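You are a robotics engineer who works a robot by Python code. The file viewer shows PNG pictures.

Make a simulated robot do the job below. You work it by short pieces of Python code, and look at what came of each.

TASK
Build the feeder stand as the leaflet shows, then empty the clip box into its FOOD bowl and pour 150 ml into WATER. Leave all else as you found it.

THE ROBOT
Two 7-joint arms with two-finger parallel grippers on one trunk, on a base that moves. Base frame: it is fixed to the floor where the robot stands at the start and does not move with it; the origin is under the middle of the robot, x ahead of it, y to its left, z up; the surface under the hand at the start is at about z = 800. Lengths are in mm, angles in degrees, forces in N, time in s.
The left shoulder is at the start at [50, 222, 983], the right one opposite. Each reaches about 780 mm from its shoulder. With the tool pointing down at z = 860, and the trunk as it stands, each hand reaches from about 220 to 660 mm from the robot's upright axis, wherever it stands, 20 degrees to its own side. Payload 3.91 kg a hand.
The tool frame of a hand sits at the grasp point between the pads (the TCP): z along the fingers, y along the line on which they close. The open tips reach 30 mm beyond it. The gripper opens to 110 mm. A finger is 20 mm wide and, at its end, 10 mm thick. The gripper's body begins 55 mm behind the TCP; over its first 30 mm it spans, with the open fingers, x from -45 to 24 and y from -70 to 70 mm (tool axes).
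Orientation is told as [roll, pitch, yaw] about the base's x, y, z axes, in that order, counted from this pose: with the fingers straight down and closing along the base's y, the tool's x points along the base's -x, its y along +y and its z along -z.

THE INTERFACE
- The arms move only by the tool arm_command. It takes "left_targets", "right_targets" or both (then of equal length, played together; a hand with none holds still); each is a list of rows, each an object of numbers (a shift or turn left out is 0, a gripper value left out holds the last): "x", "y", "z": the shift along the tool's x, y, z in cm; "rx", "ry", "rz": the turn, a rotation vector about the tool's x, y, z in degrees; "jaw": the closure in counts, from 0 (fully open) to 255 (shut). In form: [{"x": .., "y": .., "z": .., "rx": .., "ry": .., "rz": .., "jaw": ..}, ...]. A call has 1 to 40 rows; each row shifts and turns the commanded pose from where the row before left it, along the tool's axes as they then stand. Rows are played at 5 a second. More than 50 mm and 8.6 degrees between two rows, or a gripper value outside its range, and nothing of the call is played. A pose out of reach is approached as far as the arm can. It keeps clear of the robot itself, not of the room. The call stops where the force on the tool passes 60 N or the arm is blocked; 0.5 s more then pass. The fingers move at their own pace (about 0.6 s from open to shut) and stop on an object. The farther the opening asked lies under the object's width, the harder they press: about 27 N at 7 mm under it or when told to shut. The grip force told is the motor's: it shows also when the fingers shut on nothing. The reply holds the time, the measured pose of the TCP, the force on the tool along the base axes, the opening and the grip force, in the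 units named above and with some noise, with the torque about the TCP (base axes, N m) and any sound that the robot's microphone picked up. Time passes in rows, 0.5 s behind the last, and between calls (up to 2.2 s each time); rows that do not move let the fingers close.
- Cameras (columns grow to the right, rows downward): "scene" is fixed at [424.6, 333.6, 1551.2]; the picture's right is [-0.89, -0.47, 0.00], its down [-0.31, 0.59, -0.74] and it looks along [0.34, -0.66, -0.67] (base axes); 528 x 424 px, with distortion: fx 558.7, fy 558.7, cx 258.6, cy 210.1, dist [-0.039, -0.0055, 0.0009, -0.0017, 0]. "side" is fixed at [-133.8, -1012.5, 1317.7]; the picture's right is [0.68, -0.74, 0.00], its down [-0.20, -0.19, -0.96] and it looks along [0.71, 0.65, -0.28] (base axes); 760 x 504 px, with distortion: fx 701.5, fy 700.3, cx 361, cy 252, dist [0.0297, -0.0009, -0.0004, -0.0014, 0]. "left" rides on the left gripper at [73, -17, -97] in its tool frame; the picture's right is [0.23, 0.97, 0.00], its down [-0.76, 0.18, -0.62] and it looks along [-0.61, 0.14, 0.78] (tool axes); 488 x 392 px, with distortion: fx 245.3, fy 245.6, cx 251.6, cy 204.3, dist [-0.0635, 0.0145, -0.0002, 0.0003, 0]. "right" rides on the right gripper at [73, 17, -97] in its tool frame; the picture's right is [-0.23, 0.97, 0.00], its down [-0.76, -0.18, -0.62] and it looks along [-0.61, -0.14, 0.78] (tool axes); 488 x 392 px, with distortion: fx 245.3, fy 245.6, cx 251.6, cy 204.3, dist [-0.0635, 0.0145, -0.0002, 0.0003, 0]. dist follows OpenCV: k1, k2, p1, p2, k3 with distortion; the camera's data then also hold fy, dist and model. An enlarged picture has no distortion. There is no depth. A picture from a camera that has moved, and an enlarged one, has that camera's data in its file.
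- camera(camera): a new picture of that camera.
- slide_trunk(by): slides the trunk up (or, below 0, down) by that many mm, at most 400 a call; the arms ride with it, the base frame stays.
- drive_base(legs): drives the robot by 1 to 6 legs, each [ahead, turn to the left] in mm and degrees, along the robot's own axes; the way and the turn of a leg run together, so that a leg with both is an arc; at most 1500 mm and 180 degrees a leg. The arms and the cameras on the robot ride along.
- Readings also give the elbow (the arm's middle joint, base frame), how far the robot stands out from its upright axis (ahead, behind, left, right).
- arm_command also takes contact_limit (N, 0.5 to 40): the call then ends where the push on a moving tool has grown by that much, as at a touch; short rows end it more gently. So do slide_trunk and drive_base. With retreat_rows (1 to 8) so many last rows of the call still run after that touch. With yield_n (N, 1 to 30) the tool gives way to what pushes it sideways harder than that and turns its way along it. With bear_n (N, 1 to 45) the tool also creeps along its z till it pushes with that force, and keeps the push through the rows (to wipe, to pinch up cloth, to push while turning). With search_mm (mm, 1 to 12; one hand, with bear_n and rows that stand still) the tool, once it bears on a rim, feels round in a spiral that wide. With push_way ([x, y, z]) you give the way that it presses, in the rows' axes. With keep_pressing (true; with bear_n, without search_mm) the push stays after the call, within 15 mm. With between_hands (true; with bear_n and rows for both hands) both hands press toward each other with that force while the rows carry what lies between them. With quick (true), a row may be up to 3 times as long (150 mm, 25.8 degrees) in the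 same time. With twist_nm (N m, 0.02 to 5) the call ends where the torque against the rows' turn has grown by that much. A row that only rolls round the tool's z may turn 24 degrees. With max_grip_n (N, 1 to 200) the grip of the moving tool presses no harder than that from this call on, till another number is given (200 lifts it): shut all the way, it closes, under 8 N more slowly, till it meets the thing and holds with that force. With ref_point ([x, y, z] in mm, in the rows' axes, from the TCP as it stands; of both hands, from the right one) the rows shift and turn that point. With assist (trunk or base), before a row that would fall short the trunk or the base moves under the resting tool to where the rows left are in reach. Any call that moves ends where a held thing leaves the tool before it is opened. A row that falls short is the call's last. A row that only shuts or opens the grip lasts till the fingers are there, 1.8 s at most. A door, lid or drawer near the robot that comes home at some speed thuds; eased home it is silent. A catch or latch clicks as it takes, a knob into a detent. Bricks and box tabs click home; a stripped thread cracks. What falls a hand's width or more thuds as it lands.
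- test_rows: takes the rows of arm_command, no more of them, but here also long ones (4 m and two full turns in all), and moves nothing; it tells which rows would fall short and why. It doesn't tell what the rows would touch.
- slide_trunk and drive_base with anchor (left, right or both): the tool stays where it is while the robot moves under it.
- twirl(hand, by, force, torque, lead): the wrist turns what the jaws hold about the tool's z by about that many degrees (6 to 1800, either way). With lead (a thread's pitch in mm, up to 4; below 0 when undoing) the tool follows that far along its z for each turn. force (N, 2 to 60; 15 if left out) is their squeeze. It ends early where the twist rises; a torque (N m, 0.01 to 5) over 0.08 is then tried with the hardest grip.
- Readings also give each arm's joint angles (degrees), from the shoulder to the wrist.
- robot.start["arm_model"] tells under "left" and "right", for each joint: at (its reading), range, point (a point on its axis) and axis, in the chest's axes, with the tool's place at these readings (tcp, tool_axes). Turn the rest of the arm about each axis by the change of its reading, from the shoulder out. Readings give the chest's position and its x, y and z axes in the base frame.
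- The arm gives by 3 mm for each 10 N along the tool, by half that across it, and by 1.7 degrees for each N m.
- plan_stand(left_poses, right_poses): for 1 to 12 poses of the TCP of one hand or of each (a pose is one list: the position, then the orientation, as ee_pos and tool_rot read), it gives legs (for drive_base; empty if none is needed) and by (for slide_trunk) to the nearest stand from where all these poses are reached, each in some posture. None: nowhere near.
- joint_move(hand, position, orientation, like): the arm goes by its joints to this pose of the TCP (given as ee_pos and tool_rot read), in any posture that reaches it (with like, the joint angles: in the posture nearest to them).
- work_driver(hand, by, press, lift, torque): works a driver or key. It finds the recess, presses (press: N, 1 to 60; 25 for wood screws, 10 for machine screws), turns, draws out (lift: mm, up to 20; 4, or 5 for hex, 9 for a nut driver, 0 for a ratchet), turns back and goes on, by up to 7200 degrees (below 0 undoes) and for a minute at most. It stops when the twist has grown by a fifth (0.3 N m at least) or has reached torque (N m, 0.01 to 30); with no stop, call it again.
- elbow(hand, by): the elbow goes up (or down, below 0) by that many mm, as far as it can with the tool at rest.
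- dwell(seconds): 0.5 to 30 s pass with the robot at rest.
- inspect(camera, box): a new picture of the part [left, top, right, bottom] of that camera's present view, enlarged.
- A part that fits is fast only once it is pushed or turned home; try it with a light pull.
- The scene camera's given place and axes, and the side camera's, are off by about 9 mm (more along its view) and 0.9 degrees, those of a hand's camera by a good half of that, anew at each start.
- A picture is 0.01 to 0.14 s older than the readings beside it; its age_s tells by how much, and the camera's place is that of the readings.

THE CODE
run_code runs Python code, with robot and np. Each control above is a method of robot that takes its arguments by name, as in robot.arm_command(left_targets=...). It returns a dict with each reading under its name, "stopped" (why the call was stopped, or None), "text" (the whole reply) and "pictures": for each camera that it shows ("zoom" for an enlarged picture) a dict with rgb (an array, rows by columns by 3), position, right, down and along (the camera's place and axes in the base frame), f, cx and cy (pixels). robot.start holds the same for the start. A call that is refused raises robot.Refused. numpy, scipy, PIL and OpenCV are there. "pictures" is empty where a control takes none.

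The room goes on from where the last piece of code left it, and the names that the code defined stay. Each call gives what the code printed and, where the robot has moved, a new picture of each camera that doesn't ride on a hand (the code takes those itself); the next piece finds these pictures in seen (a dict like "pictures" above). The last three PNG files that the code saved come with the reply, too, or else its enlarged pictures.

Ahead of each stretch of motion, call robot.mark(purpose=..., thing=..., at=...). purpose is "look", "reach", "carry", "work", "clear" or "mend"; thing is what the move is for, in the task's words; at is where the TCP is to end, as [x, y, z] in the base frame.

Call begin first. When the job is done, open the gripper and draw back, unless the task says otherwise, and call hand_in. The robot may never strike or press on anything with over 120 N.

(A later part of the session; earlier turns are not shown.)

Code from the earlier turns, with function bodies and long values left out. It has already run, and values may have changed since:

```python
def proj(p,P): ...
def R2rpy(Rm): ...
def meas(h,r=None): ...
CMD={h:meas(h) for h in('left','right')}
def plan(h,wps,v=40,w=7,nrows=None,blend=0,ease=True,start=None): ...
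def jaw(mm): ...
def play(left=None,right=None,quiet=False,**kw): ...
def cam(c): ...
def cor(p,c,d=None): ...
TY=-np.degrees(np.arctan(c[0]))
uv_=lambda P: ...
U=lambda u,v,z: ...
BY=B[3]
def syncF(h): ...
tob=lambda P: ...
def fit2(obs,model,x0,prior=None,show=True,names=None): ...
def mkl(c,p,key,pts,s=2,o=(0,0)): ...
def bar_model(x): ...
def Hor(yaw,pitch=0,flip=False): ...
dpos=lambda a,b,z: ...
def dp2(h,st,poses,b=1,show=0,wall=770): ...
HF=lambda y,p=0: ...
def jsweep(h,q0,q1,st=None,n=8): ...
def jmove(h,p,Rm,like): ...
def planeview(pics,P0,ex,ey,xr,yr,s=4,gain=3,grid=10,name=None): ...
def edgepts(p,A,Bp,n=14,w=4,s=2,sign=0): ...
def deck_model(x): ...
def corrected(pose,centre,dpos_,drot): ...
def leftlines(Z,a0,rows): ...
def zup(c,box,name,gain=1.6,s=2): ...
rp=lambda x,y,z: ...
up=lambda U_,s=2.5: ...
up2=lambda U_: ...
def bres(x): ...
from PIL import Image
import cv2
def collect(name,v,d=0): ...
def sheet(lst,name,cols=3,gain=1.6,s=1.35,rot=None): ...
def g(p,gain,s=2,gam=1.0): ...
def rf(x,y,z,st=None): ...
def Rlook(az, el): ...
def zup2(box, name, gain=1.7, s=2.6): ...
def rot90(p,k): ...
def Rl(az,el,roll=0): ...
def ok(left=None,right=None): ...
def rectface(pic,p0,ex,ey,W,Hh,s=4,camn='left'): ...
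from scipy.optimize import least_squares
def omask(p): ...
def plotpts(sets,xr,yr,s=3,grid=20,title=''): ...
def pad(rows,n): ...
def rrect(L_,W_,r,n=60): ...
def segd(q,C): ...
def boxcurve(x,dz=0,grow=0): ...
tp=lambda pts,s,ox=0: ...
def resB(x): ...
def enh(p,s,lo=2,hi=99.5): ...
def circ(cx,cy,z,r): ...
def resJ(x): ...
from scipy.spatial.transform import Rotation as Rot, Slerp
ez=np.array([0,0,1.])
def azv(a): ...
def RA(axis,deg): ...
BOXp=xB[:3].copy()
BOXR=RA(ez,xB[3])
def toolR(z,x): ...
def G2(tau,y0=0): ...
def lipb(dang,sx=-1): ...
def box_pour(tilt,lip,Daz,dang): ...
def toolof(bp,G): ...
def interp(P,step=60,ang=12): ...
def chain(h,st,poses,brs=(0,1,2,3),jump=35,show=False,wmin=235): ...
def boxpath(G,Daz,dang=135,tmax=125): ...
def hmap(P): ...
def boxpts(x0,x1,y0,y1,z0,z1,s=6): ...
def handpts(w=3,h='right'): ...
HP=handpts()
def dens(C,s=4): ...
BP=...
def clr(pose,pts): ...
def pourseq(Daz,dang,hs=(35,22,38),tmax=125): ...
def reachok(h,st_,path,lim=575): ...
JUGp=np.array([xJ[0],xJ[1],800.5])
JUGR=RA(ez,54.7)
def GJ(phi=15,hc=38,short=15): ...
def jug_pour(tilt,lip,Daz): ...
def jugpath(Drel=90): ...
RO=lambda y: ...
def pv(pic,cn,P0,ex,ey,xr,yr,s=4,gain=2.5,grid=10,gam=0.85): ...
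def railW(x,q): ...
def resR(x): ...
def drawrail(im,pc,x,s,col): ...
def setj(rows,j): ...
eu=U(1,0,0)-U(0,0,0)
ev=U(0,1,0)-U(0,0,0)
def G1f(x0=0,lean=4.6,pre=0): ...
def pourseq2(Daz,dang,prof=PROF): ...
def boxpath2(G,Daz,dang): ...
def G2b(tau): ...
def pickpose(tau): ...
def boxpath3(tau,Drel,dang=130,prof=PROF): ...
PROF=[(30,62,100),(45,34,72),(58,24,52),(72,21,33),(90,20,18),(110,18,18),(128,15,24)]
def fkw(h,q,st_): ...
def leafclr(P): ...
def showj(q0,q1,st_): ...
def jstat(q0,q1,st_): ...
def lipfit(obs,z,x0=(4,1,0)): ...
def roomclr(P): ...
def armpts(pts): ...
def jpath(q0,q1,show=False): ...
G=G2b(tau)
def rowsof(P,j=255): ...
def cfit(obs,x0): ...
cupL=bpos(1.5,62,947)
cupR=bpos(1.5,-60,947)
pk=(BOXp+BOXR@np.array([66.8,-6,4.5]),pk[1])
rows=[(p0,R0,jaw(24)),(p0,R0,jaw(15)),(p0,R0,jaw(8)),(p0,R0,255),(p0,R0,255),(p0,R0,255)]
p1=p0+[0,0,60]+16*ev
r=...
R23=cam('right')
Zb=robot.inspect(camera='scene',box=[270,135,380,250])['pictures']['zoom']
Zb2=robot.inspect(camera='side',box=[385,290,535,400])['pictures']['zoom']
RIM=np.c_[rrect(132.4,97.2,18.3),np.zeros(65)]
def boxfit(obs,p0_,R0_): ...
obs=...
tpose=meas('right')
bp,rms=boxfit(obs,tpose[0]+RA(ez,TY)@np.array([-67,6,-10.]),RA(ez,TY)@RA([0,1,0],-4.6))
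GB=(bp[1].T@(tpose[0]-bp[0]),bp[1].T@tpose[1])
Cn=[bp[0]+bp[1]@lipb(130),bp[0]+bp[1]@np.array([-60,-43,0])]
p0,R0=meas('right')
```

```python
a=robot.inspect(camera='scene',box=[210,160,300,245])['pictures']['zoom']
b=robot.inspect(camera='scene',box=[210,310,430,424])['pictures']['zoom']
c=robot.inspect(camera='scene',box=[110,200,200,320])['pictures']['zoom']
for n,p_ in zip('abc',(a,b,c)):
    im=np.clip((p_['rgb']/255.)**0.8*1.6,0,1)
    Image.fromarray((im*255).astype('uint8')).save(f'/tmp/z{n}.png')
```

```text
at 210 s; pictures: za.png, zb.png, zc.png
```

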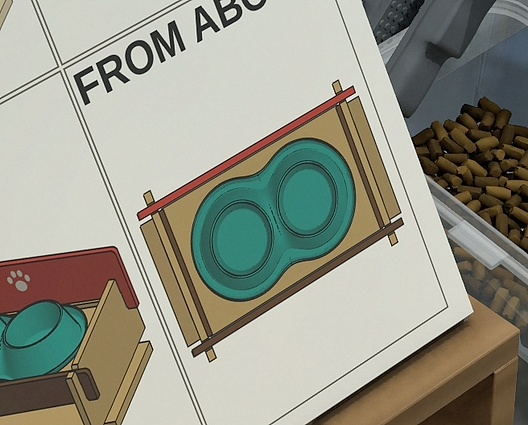

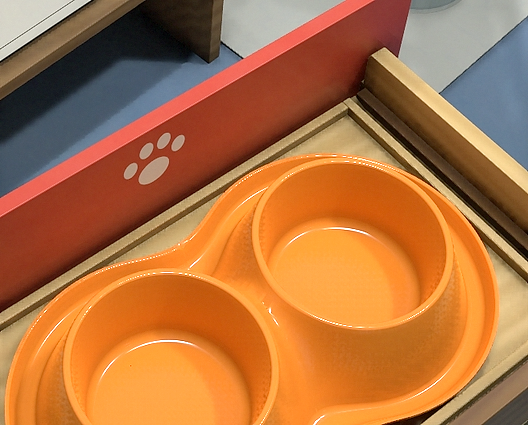

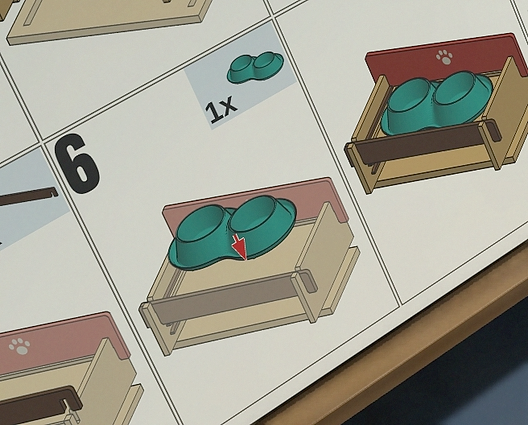

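```python
pic=cam('left'); im=np.clip((pic['rgb']/255.)**0.8*1.6,0,1)
Image.fromarray((im*255).astype('uint8')).resize((976,784),Image.BICUBIC).save('/tmp/left.png')
print(pic['position'],pic['along'], meas('left'))
print(robot.start.keys())
```

```text
[ 140.1  291.1 1186.2] [-0.4  0.5 -0.8] (array([  89.3,  344.3, 1090.6]), array([[ 0.5, -0.9,  0. ],
       [-0.9, -0.5,  0. ],
       [-0. , -0. , -1. ]]))
dict_keys(['stopped', 'text', 'clock', 'left_ee_pos', 'left_tool_rot', 'left_force', 'left_wrist_torque', 'left_grip_width', 'left_gripper_force', 'left_joint angles', 'left_elbow', 'right_ee_pos', 'right_tool_rot', 'right_force', 'right_wrist_torque', 'right_grip_width', 'right_gripper_force', 'right_joint angles', 'right_elbow', 'trunk travel left (down, up)', 'robot x, y, heading', 'stands out', 'chest position', 'chest axes', 'pictures', 'arm_model'])
at 210 s; pictures: left.png
```

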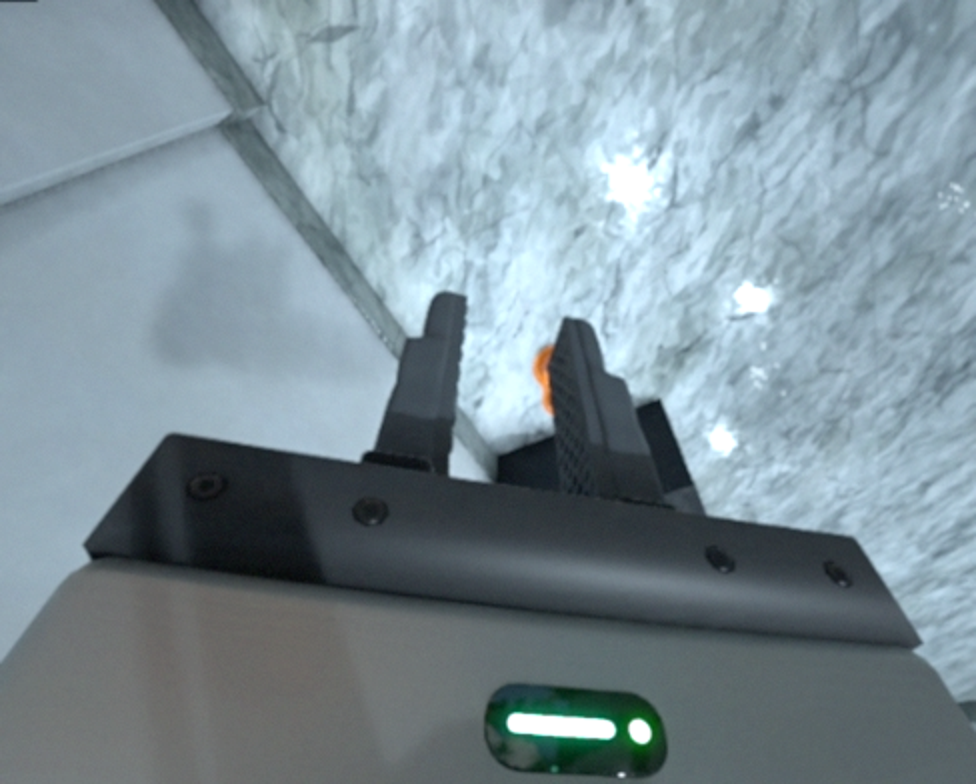

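```python
def boxof(p,R_,G_=None):
    G_=G_ or GB; Rb=R_@G_[1].T; return p-Rb@G_[0],Rb
p0,R0=CMD['right']
DAZ=BY+195
PROF=[(30,62,102),(45,34,76),(58,24,56),(72,21,34),(90,20,18),(110,18,18),(128,15,24)]
S=pourseq2(DAZ,130,PROF)
mid=toolof(box_pour(15,U(600,-30,1075),(TY+130+BY+195)/2,130),GB)
up=(U(872,-153,1050),R0)
print('mid',uv_(mid[0]).round(), R2rpy(mid[1]).round())
for b in S: 
    t=toolof(b,GB); print(uv_(t[0]).round(),np.round(R2rpy(t[1])))
wps=[(up[0],up[1],255),(mid[0],mid[1],255)]+[(*toolof(b,GB),255) for b in S[:2]]
rows=plan('right',wps,v=30,w=5.5,blend=1.5)
print(len(rows))
for p,R_,j in rows:
    b=boxof(p,R_); Pb=b[0]+BP@b[1].T; Ph=p+HP@R_.T
    print(uv_(p).round(), 'tilt',round(np.degrees(np.arccos(b[1][2,2]))), roomclr(Pb), roomclr(Ph))
ok(right=rows)
```

```text
mid [ 731.  -11. 1110.] [ -5. -34. 102.]
[ 677.  292. 1113.] [-15. -22. 135.]
[ 630.  286. 1111.] [-23.  -9. 137.]
[ 598.  282. 1107.] [-30.   2. 138.]
[ 568.  278. 1097.] [-37.  14. 137.]
[ 530.  273. 1086.] [-48.  29. 133.]
[ 487.  268. 1077.] [-64.  44. 123.]
[ 452.  263. 1064.] [-86.  55. 106.]
26
[ 874. -153.  939.] tilt 5 [72, 999, -30, 65, 999] [9, 999, 999, 111, 999]
[ 874. -153.  969.] tilt 5 [73, 999, -3, 94, 999] [10, 999, 999, 140, 999]
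[ 873. -153.  998.] tilt 5 [74, 999, 19, 124, 999] [10, 999, 999, 170, 999]
[ 870. -150. 1025.] tilt 5 [77, 999, 40, 150, 999] [13, 999, 999, 196, 999]
[ 861. -142. 1045.] tilt 6 [85, 999, 49, 170, 999] [21, 999, 999, 217, 999]
[ 847. -127. 1060.] tilt 7 [98, -27, 44, 182, 999] [30, 999, 999, 231, 999]
[ 827. -108. 1069.] tilt 8 [115, -37, 59, 188, 999] [44, 999, 999, 239, 999]
[ 808.  -88. 1078.] tilt 10 [133, -15, 106, 194, 999] [59, -11, 999, 247, 999]
[ 788.  -68. 1086.] tilt 11 [150, 4, 999, 201, 999] [72, 8, 999, 255, 999]
[ 768.  -48. 1095.] tilt 12 [167, 21, 999, 207, 999] [86, 7, 298, 263, 999]
[ 750.  -27. 1102.] tilt 14 [182, 40, 999, 123, 999] [99, 30, 328, 270, 999]
[ 736.   -3. 1107.] tilt 15 [193, 54, 999, 102, 999] [108, 47, 999, 275, 999]
[ 726.   23. 1110.] tilt 17 [199, 62, 999, 65, 999] [117, 60, 999, 278, 999]
[ 720.   52. 1111.] tilt 18 [202, 66, 999, 52, 999] [122, 63, 999, 278, 999]
[ 715.   81. 1111.] tilt 20 [204, 69, 999, 38, 999] [127, 65, 999, 278, 999]
[ 710.  110. 1111.] tilt 21 [206, 72, 999, 25, 999] [131, 68, 999, 278, 999]
[ 705.  139. 1112.] tilt 22 [209, 74, 999, 18, 999] [136, 71, 999, 278, 999]
[ 699.  168. 1112.] tilt 24 [211, 78, 999, 16, 999] [142, 74, 999, 278, 999]
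[ 694.  197. 1112.] tilt 25 [213, 81, 999, 15, 999] [147, 77, 999, 278, 999]
[ 689.  226. 1112.] tilt 27 [216, 84, 999, 13, 999] [152, 81, 999, 174, 999]
[ 684.  254. 1113.] tilt 28 [219, 88, 999, 12, 999] [158, 85, 999, 171, 999]
[ 675.  275. 1113.] tilt 30 [225, 94, 999, 11, 999] [167, 92, 999, 165, 999]
[ 663.  286. 1112.] tilt 34 [233, 105, 999, 8, 999] [185, 110, 999, 93, 999]
[ 648.  288. 1112.] tilt 39 [245, 119, 999, 6, 999] [208, 134, 999, 87, 999]
[ 635.  287. 1111.] tilt 43 [255, 131, 999, 7, 999] [227, 154, 999, 85, 999]
[ 630.  286. 1111.] tilt 45 [260, 136, 999, 8, 999] [234, 162, 999, 85, 999]
every row is in reach
at 210 s; pictures: scene, side
```

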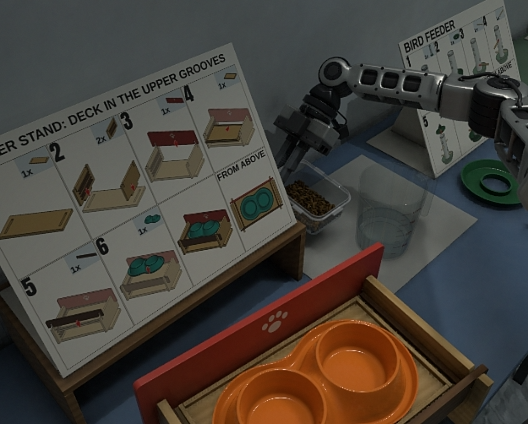

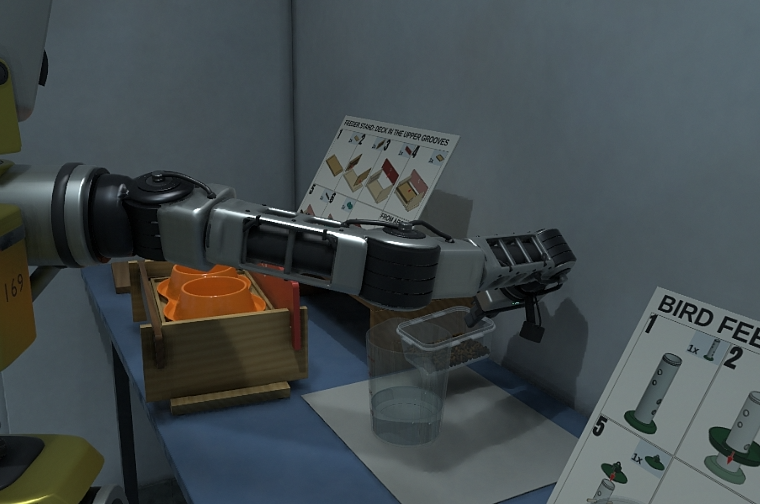

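```python
def slerp(Ra,Rb,t): return Rot.from_rotvec(Rot.from_matrix(Rb@Ra.T).as_rotvec()*t).as_matrix()@Ra
PROF=[(30,62,108),(45,34,80),(58,24,57),(72,21,34),(90,20,18),(110,18,18),(128,15,24)]
S=pourseq2(DAZ,130,PROF)
up=(U(872,-153,1030),R0)
w1=(U(790,-135,1080),slerp(R0,mid[1],0.3))
mid=toolof(box_pour(15,U(600,-30,1075),(TY+130+BY+195)/2,130),GB)
wps=[(up[0],up[1],255),(w1[0],w1[1],255),(mid[0],mid[1],255)]+[(*toolof(b,GB),255) for b in S[:2]]
rows=plan('right',wps,v=30,w=5.5,blend=1.3)
print(len(rows))
for p,R_,j in rows:
    b=boxof(p,R_); Pb=b[0]+BP@b[1].T; Ph=p+HP@R_.T
    print(uv_(p).round(), 'tilt',round(np.degrees(np.arccos(b[1][2,2]))), roomclr(Pb), roomclr(Ph))
ok(right=rows)
rest=plan('right',[(*toolof(b,GB),255) for b in S[2:]],v=30,w=7,ease=False,start=rows[-1][:2])
print(len(rest)); ok(right=rows+rest)
```

```text
26
[ 874. -153.  939.] tilt 5 [72, 999, -33, 65, 999] [9, 999, 999, 111, 999]
[ 874. -153.  969.] tilt 5 [73, 999, -3, 95, 999] [10, 999, 999, 141, 999]
[ 872. -153.  999.] tilt 5 [75, 999, 14, 124, 999] [11, 999, 999, 170, 999]
[ 864. -151. 1024.] tilt 5 [83, 999, 9, 149, 999] [20, 999, 999, 195, 999]
[ 847. -147. 1044.] tilt 6 [99, 999, 23, 168, 999] [33, 999, 999, 215, 999]
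[ 823. -142. 1060.] tilt 7 [121, 999, 37, 182, 999] [54, 999, 169, 231, 999]
[ 801. -132. 1073.] tilt 8 [142, 999, 50, 193, 999] [73, 999, 149, 244, 999]
[ 783. -115. 1084.] tilt 9 [158, 22, 60, 201, 999] [86, 999, 159, 253, 999]
[ 769.  -90. 1091.] tilt 10 [170, 31, 68, 206, 999] [93, 34, 177, 260, 999]
[ 756.  -64. 1097.] tilt 12 [180, 40, 999, 211, 999] [99, 39, 212, 266, 999]
[ 744.  -37. 1104.] tilt 13 [188, 46, 999, 123, 999] [105, 36, 286, 272, 999]
[ 734.  -10. 1108.] tilt 15 [195, 56, 999, 75, 999] [110, 49, 999, 276, 999]
[ 726.   18. 1111.] tilt 16 [199, 63, 999, 66, 999] [117, 60, 999, 278, 999]
[ 721.   48. 1112.] tilt 18 [202, 66, 999, 53, 999] [121, 64, 999, 279, 999]
[ 716.   77. 1113.] tilt 19 [204, 69, 999, 40, 999] [126, 66, 999, 280, 999]
[ 710.  107. 1114.] tilt 21 [206, 72, 999, 28, 999] [131, 69, 999, 280, 999]
[ 705.  136. 1114.] tilt 22 [208, 76, 999, 21, 999] [136, 72, 999, 281, 999]
[ 700.  165. 1115.] tilt 24 [211, 79, 999, 20, 999] [141, 75, 999, 281, 999]
[ 695.  195. 1116.] tilt 25 [213, 83, 999, 19, 999] [146, 79, 999, 282, 999]
[ 690.  224. 1117.] tilt 27 [216, 86, 999, 18, 999] [152, 83, 999, 179, 999]
[ 684.  254. 1118.] tilt 28 [218, 90, 999, 17, 999] [158, 87, 999, 176, 999]
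[ 676.  276. 1118.] tilt 30 [224, 97, 999, 16, 999] [166, 95, 999, 171, 999]
[ 664.  287. 1118.] tilt 34 [232, 107, 999, 13, 999] [184, 112, 999, 98, 999]
[ 648.  288. 1117.] tilt 39 [245, 121, 999, 11, 999] [208, 136, 999, 91, 999]
[ 635.  287. 1116.] tilt 43 [255, 134, 999, 11, 999] [227, 156, 999, 89, 999]
[ 630.  286. 1115.] tilt 45 [260, 139, 999, 12, 999] [234, 164, 999, 89, 999]
every row is in reach
12
every row is in reach
at 210 s; pictures: scene, side
```

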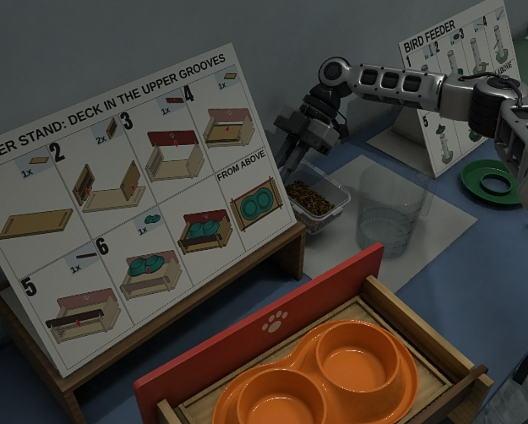

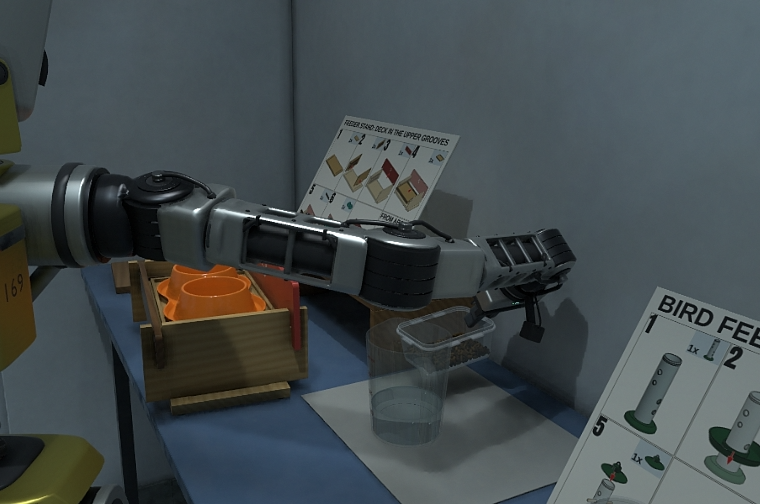

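```python
up=(U(872,-153,1048),R0)
w1=(U(790,-135,1090),slerp(R0,mid[1],0.3))
wps=[(up[0],up[1],255),(w1[0],w1[1],255),(mid[0],mid[1],255)]+[(*toolof(b,GB),255) for b in S[:2]]
rows=plan('right',wps,v=30,w=5.5,blend=1.3)
print(np.min([roomclr(boxof(p,R_)[0]+BP@boxof(p,R_)[1].T) for p,R_,j in rows[2:]],0))
rest=plan('right',[(*toolof(b,GB),255) for b in S[2:]],v=30,w=7,ease=False,start=rows[-1][:2])
if ok(right=rows+rest):
    robot.mark(purpose='carry',thing='clip box',at=[float(x) for x in rows[-1][0]])
    r=play(right=rows)
    print(r['text'])
    pic=cam('right'); Image.fromarray((np.clip((pic['rgb']/255.)**0.8*1.5,0,1)*255).astype('uint8')).resize((976,784),Image.BICUBIC).save('/tmp/r.png')
```

```text
[ 74  27  18  11 999]
every row is in reach
t 216.0 stopped: None base [126.6, -139.4, 45.2] chest z 1128.3
  right [687.4, 62.8, 1111.6] [-23.1, -9.4, 137.5] F [0.8, 0.2, -0.9] T [0.05, -0.01, 0.03] w 11.3 21.6 
     q [100.1, 50.3, -74.7, 87.7, 89.3, -89.2, -52.3] elb [613.2, -274.6, 1168.4]
   right joints allow a turn about the tool's z of : [220.0, -120.0]
   stops so far : 1
clock: 216.0
left_ee_pos: [89.3, 344.3, 1090.6]
left_tool_rot: [-0.3, 0.0, 120.3]
left_force: [-0.3, 0.2, -0.6]
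left_wrist_torque: [0.04, 0.01, 0.0]
left_grip_width: 28.5
left_gripper_force: 0.0
left_joint angles: [131.0, 82.3, -102.2, 117.0, -71.6, 112.4, -66.9]
left_elbow: [-167.8, 292.1, 1162.8]
right_ee_pos: [687.4, 62.8, 1111.6]
right_tool_rot: [-23.1, -9.4, 137.5]
right_force: [0.8, 0.2, -0.9]
right_wrist_torque: [0.05, -0.01, 0.03]
right_grip_width: 11.3
right_gripper_force: 21.6
right_joint angles: [100.1, 50.3, -74.7, 87.7, 89.3, -89.2, -52.3]
right_elbow: [613.2, -274.6, 1168.4]
right joints allow a turn about the tool's z of: [220.0, -120.0]
trunk travel left (down, up): [-371.0, 112.0]
robot x, y, heading: [126.6, -139.4, 45.2]
stands out: [572.0, 293.0, 577.0, 507.0]
chest position: [124.7, -139.4, 1128.3]
chest axes: [[0.7063, 0.7079, 0.0], [-0.7079, 0.7063, 0.0], [0.0, 0.0, 1.0]]
stops so far: 1
at 216 s; pictures: scene, side, r.png
```

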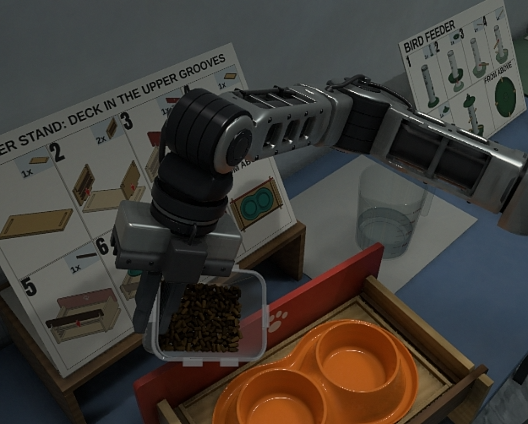

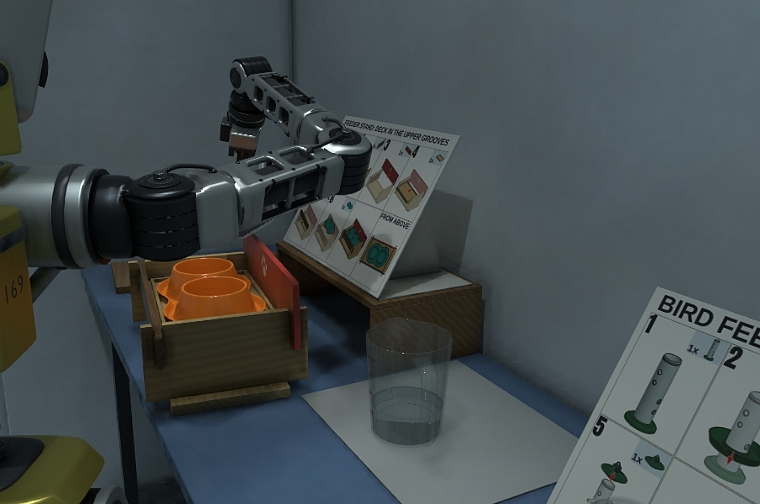

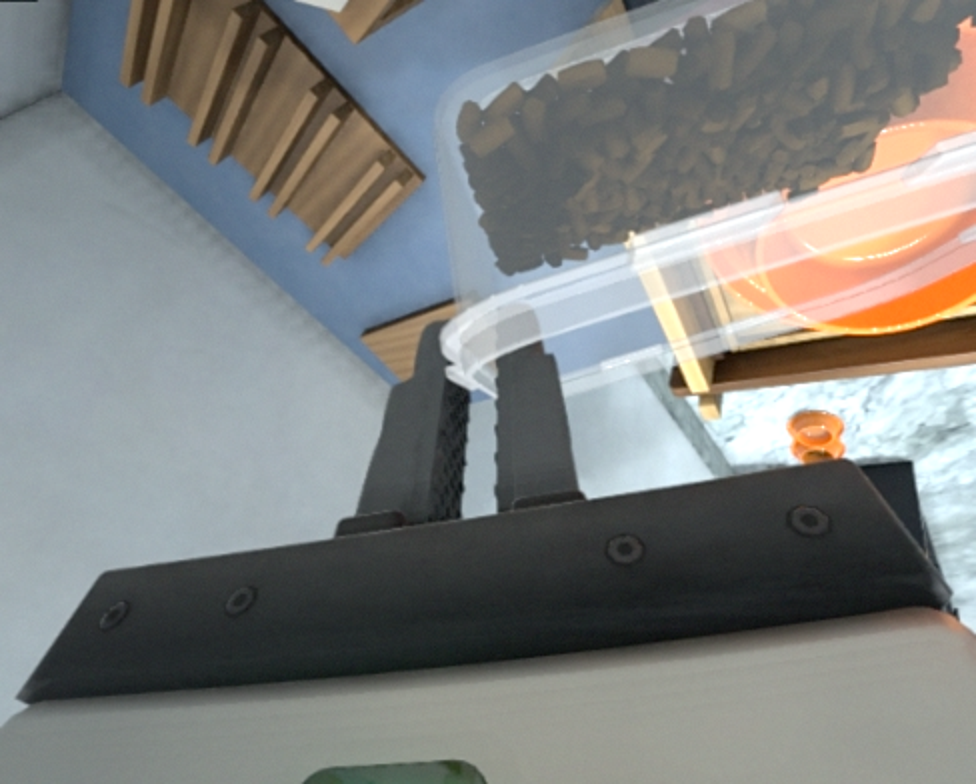

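```python
p1,R1=meas('right'); print(p1-CMD['right'][0])
bm=boxof(p1,R1)
lip=bm[0]+bm[1]@lipb(130); print('lip',tob(lip)[0].round(1), (lip-cupL).round(1))
```

```text
[-1.4 -0.1 -3.6]
lip [ 33.3  69.5 206.5] [31.8 -7.7 76.8]
at 216 s; pictures: none, as the robot has not moved
```

```python
def cupring(c,r=50,z=0): 
    t=np.linspace(0,2*np.pi,73); return c+np.stack([r*np.cos(t),r*np.sin(t),z+0*t],1)
def over(pic,c,curves,gain=1.7,s=2,name='o',pts=()):
    pc=cor(pic,c); im=g(pic,gain,s,0.85).copy()
    for C,col in curves:
        q=proj(pc,C); 
        for a_ in q:
            if a_[0]>-1000: cv2.circle(im,(int(round((a_[0]+.5)*s-.5)),int(round((a_[1]+.5)*s-.5))),1,col,-1)
    for P_ in pts:
        a_=proj(pc,P_)[0]; cv2.circle(im,(int(round((a_[0]+.5)*s-.5)),int(round((a_[1]+.5)*s-.5))),4,(255,0,255),1)
    Image.fromarray(im).save(f'/tmp/{name}.png'); return pc
z1=robot.inspect(camera='scene',box=[120,240,340,424])['pictures']['zoom']
cur=[(bm[0]+RIM@bm[1].T,(0,255,0)),(cupring(cupL),(0,255,255))]
pc1=over(z1,'scene',cur,name='o1',pts=[lip])
pr=cam('right'); pc2=over(pr,'right',cur,gain=1.2,name='o2',pts=[lip])
```

```text
at 216 s; pictures: o1.png, o2.png
```

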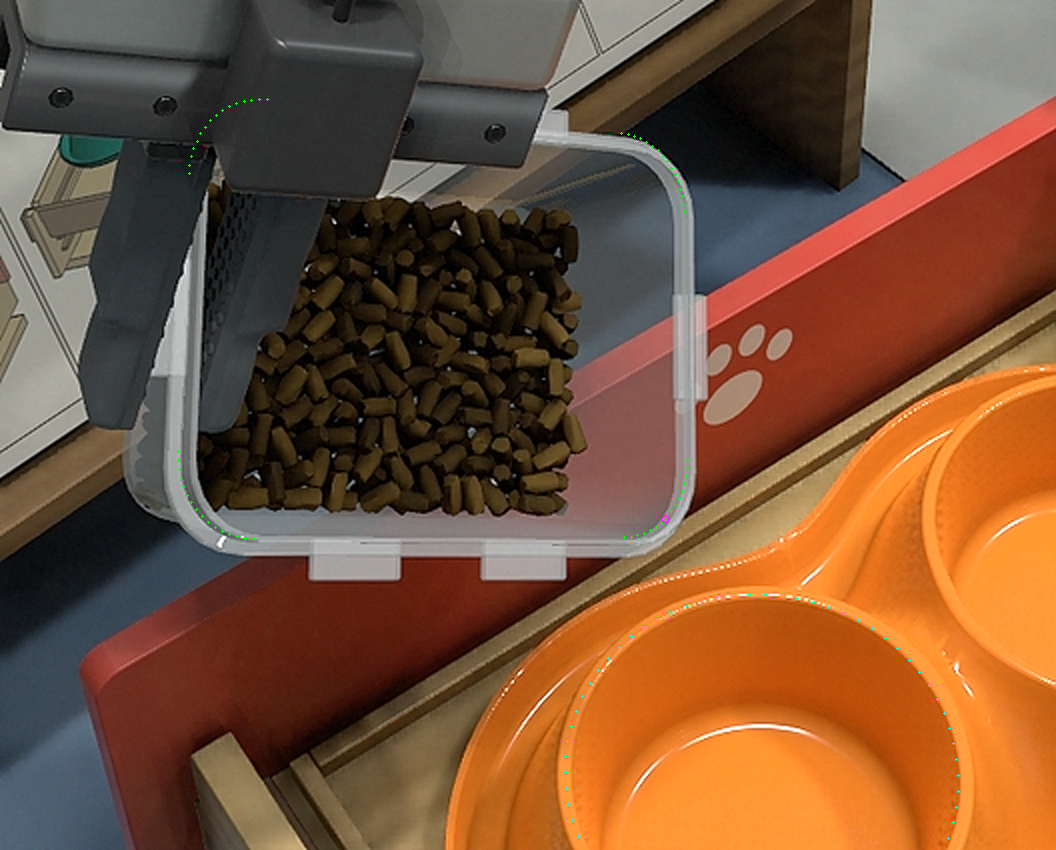

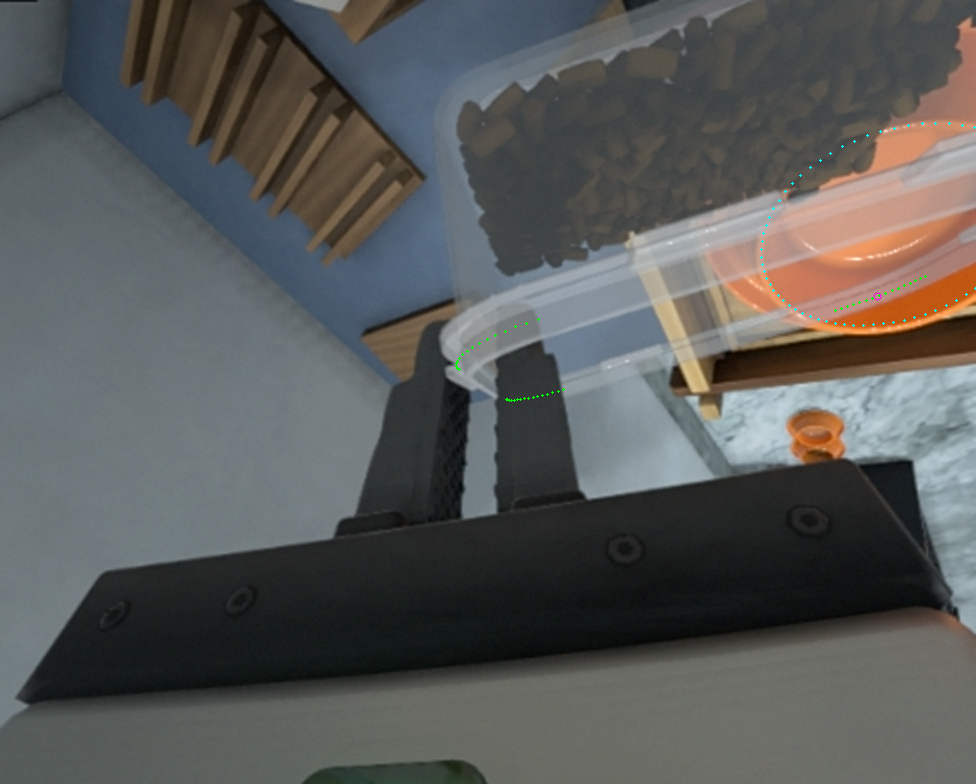

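```python
def pourrows(prof,t0,t1,rate,Daz=None,dang=130,G_=None,off=np.zeros(3)):
    from scipy.interpolate import PchipInterpolator as PI
    Daz=Daz or DAZ; G_=G_ or GB; A=np.array(prof,float); f=PI(A[:,0],A[:,1:]); D=azv(Daz)
    n=int(np.ceil(abs(t1-t0)/rate)); out=[]
    for t in np.linspace(t0,t1,n+1)[1:]:
        b,h=f(t); bp=box_pour(t,cupL-b*D+[0,0,h]+off,Daz,dang); out.append((*toolof(bp,G_),255))
    return out
PROF=[(30,62,108),(45,34,80),(58,23,58),(72,19,37),(90,18,21),(110,16,20),(128,13,26),(145,10,36)]
ra=pourrows(PROF,45,58,3.3)+pourrows(PROF,58,80,2.2)
rb=pourrows(PROF,80,130,3)
print([(int(clr(boxof(p,R_),BP)),int(clr((p,R_),HP))) for p,R_,j in ra+rb])
if ok(right=ra+rb):
    robot.mark(purpose='work',thing='clip box',at=[float(x) for x in ra[-1][0]])
    r=play(right=ra)
    z1=robot.inspect(camera='scene',box=[120,240,340,424])['pictures']['zoom']
    p1,R1=meas('right'); bm=boxof(p1,R1); lip=bm[0]+bm[1]@lipb(130); print((lip-cupL).round(1))
    over(z1,'scene',[],name='o1'); pr=cam('right'); over(pr,'right',[],gain=1.2,name='o2')
```

```text
[(12, 90), (10, 99), (10, 146), (11, 145), (10, 144), (12, 145), (11, 144), (13, 142), (12, 141), (15, 143), (18, 142), (18, 138), (21, 129), (21, 124), (20, 119), (20, 116), (20, 114), (21, 114), (22, 113), (25, 113), (26, 115), (28, 113), (29, 105), (31, 97), (33, 89), (38, 84), (40, 78), (43, 73), (46, 69), (45, 64), (45, 59)]
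every row is in reach
  resync right err 4.8 0.4
t 219.5 stopped: None base [126.6, -139.4, 45.2] chest z 1127.9
  right [606.8, 80.9, 1090.5] [-41.4, 20.6, 135.9] F [0.1, 0.0, -1.2] T [0.04, 0.02, 0.02] w 11.1 21.2 
     q [104.6, 42.1, -87.4, 115.7, 59.5, -98.6, -30.1] elb [609.1, -230.0, 1185.9]
   right joints allow a turn about the tool's z of : [210.0, -150.0]
   stops so far : 1
[15.4 -2.9 24.3]
at 220 s; pictures: scene, side, o1.png, o2.png
```

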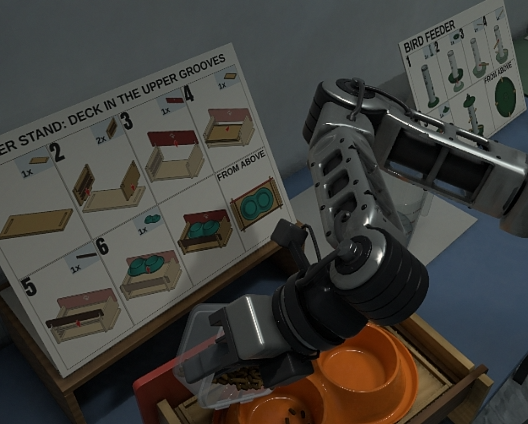

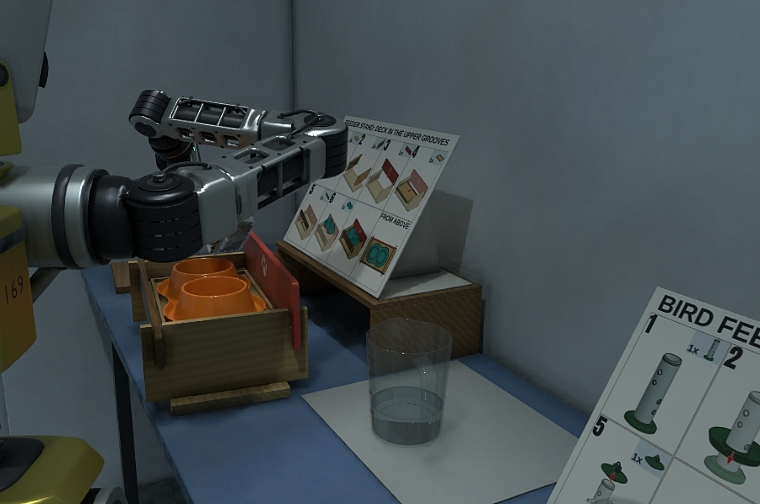

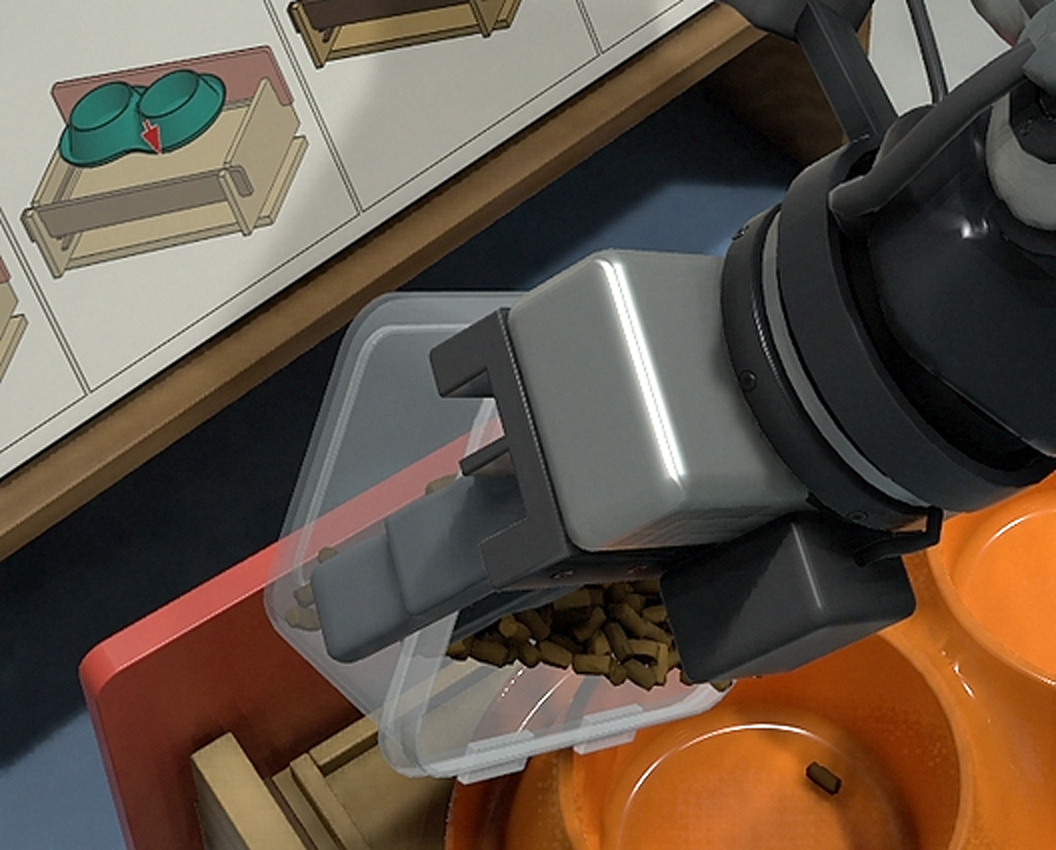

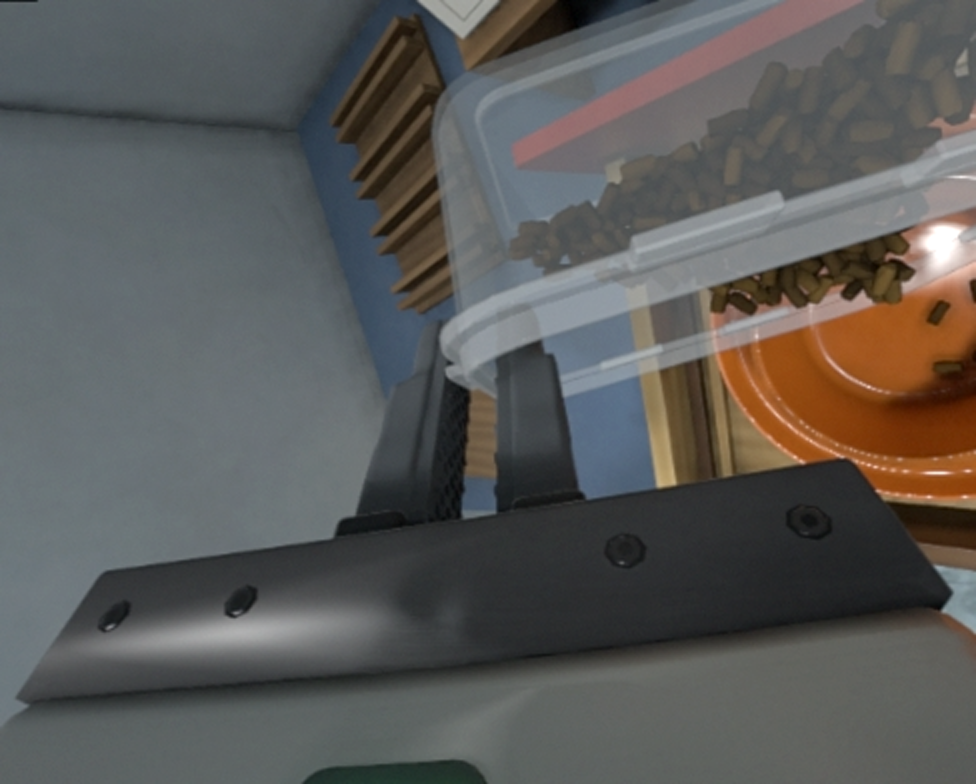

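```python
rb=pourrows(PROF,80,110,1.7,off=np.array([0,0,-2.]))+pourrows(PROF,110,128,2.6,off=np.array([0,0,-2.]))
if ok(right=rb):
    robot.mark(purpose='work',thing='clip box',at=[float(x) for x in rb[-1][0]])
    r=play(right=rb)
    z1=robot.inspect(camera='scene',box=[120,240,340,424])['pictures']['zoom']
    p1,R1=meas('right'); bm=boxof(p1,R1); lip=bm[0]+bm[1]@lipb(130); print((lip-cupL).round(1))
    over(z1,'scene',[],name='o1'); pr=cam('right'); over(pr,'right',[],gain=1.2,name='o2')
    z2=robot.inspect(camera='side',box=[120,180,330,340])['pictures']['zoom']; over(z2,'side',[],name='o3',s=1)
```

```text
every row is in reach
t 225.6 stopped: None base [126.6, -139.4, 45.2] chest z 1129.2
  right [512.6, 98.6, 1064.9] [-86.8, 55.3, 105.5] F [-0.4, 0.5, -0.9] T [-0.01, 0.05, -0.01] w 11.4 21.0 
     q [128.2, -5.6, -133.0, 120.7, 59.4, -110.6, 6.6] elb [457.5, -62.4, 1300.8]
   right joints allow a turn about the tool's z of : [170.0, -120.0]
   stops so far : 1
[14.1 -4.1 25.8]
at 226 s; pictures: scene, side, o1.png, o2.png, o3.png
```

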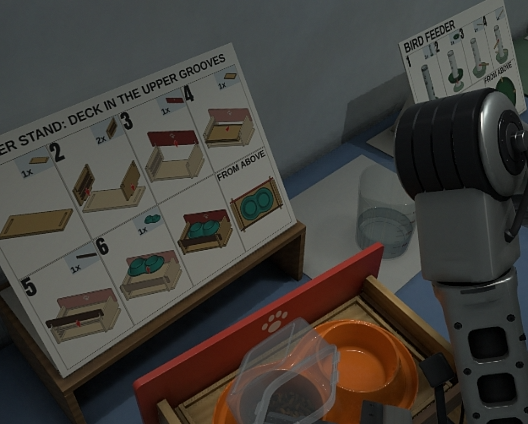

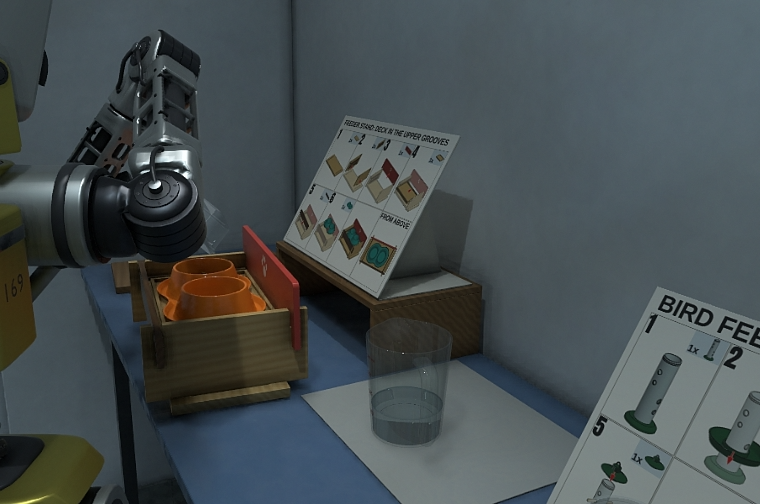

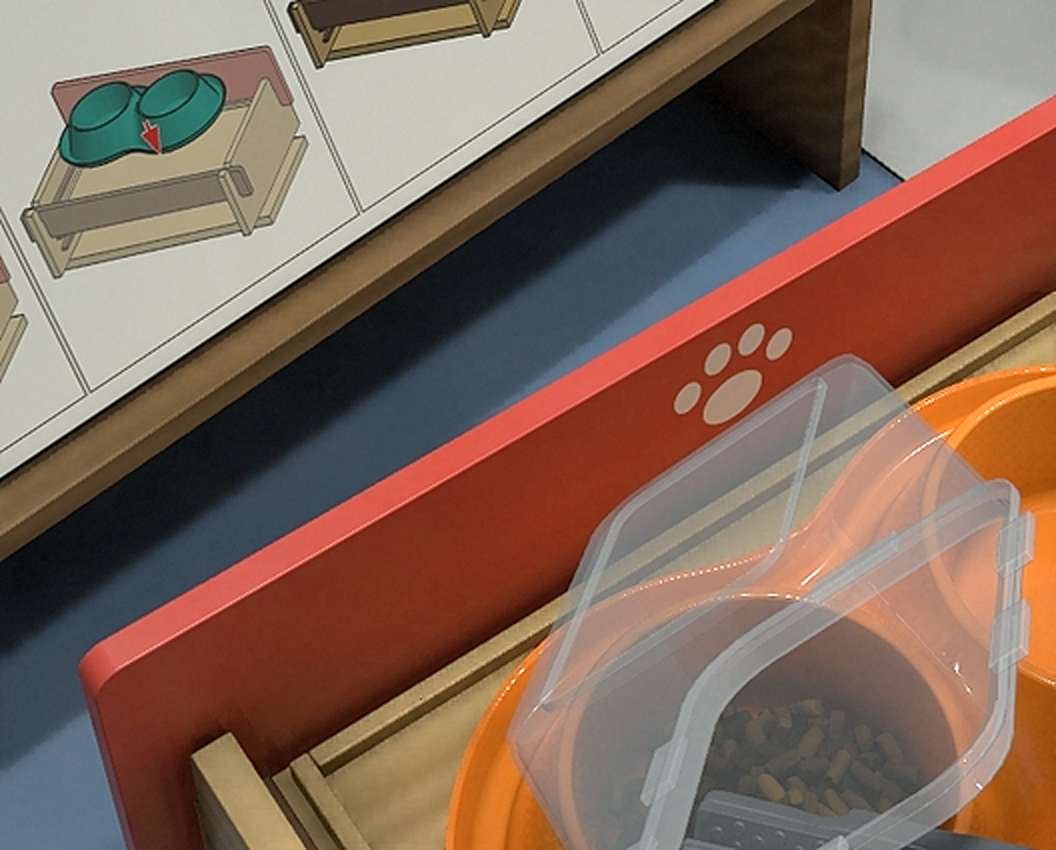

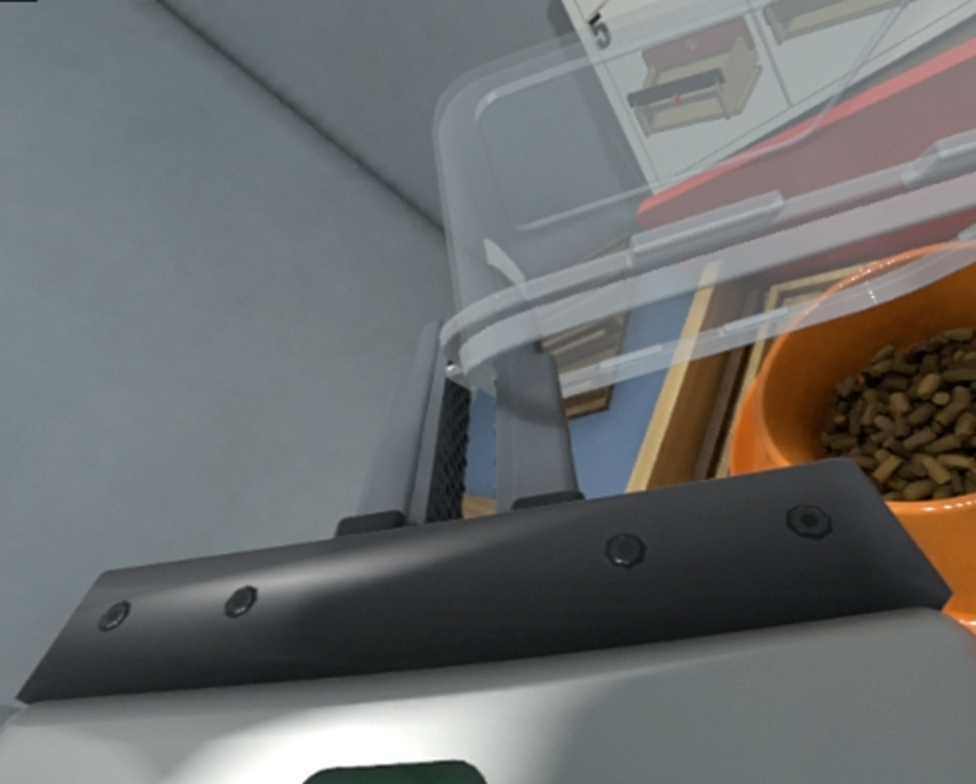

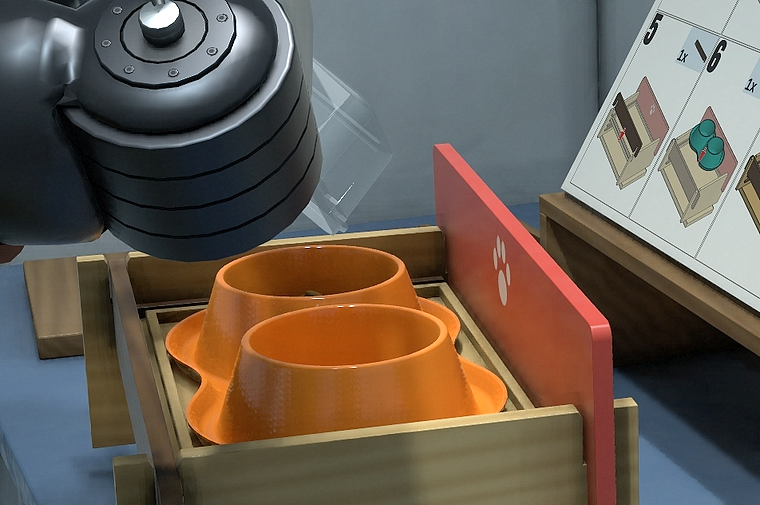

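```python
D=azv(DAZ)
back=[box_pour(t,cupL-b*D+[0,0,h],DAZ,130) for t,b,h in [(90,20,45),(58,30,80),(30,70,122)]]
BOXset=(BOXp+14*ev-2*eu,BOXR)
setp=toolof(BOXset,GB)
print('set',uv_(setp[0]).round(1),np.round(R2rpy(setp[1]),1),'pick',uv_(pk[0]).round(1),np.round(R2rpy(pk[1]),1))
print(roomclr(setp[0]+HP@setp[1].T), roomclr(pk[0]+HP@pk[1].T))
print('box z axis',BOXR[:,2])
for f_ in (0,0.5,1):
    Rr=slerp(pk[1],setp[1],f_); print(f_,roomclr(setp[0]+HP@Rr.T))
```

```text
set [ 873.9 -154.3  862.5] [  7.8 -45.7  71.7] pick [ 874.7 -168.5  862.9] [  0.  -46.   70.8]
[-15, 999, 999, 33, 999] [9, 999, 999, 34, 999]
box z axis [0. 0. 1.]
0 [10, 999, 999, 34, 999]
0.5 [1, 999, 999, 33, 999]
1 [-15, 999, 999, 33, 999]
at 226 s; pictures: none, as the robot has not moved
```

```python
def jugd(P):
    Q=(P-JUGp)@JUGR; r=np.hypot(Q[:,0],Q[:,1]); z=Q[:,2]+JUGp[2]
    rj=50+0.0654*(np.minimum(z,946)-802); az=np.degrees(np.arctan2(Q[:,1],Q[:,0]))
    rj=rj+np.where(z>915,11*np.clip(1-abs(az)/25,0,1),0)
    return np.hypot(np.maximum(r-rj,0),np.maximum(z-946,0)).min() if (np.maximum(r-rj,z-946)>0).all() else np.maximum(r-rj,z-946).min()
print(JUGp)
Rset=slerp(pk[1],setp[1],0.3)
for du,dv in [(0,16),(-5,18),(-5,22)]:
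    ps=pk[0]+du*eu+dv*ev
    b=boxof(ps,Rset); print(du,dv,'box',uv_(b[0]).round(1),'yaw',round(np.degrees(np.arctan2(b[1][1,0],b[1][0,0]))-TY,1),'tilt',round(np.degrees(np.arccos(b[1][2,2])),1),
      'low',round((b[0]+BP@b[1].T)[:,2].min(),1),
      'jug',[round(jugd(b[0]+[0,0,h]+BP@b[1].T)) for h in (0,30,60,90,120,150)],'wall',roomclr(ps+HP@Rset.T)[0],'maxv',round(((b[0]+BP@b[1].T)@ev).max()))
```

```text
[ 572.6 -446.5  800.5]
0 16 box [ 806.9 -149.6  854.2] yaw 2.6 tilt 3.8 low 792.3 jug [15, 13, 11, 9, 16, 20] wall 3 maxv -95
-5 18 box [ 801.9 -147.6  854.2] yaw 2.6 tilt 3.8 low 792.3 jug [12, 10, 8, 6, 13, 17] wall 8 maxv -93
-5 22 box [ 801.9 -143.6  854.2] yaw 2.6 tilt 3.8 low 792.3 jug [15, 13, 11, 9, 16, 20] wall 8 maxv -89
at 226 s; pictures: none, as the robot has not moved
```

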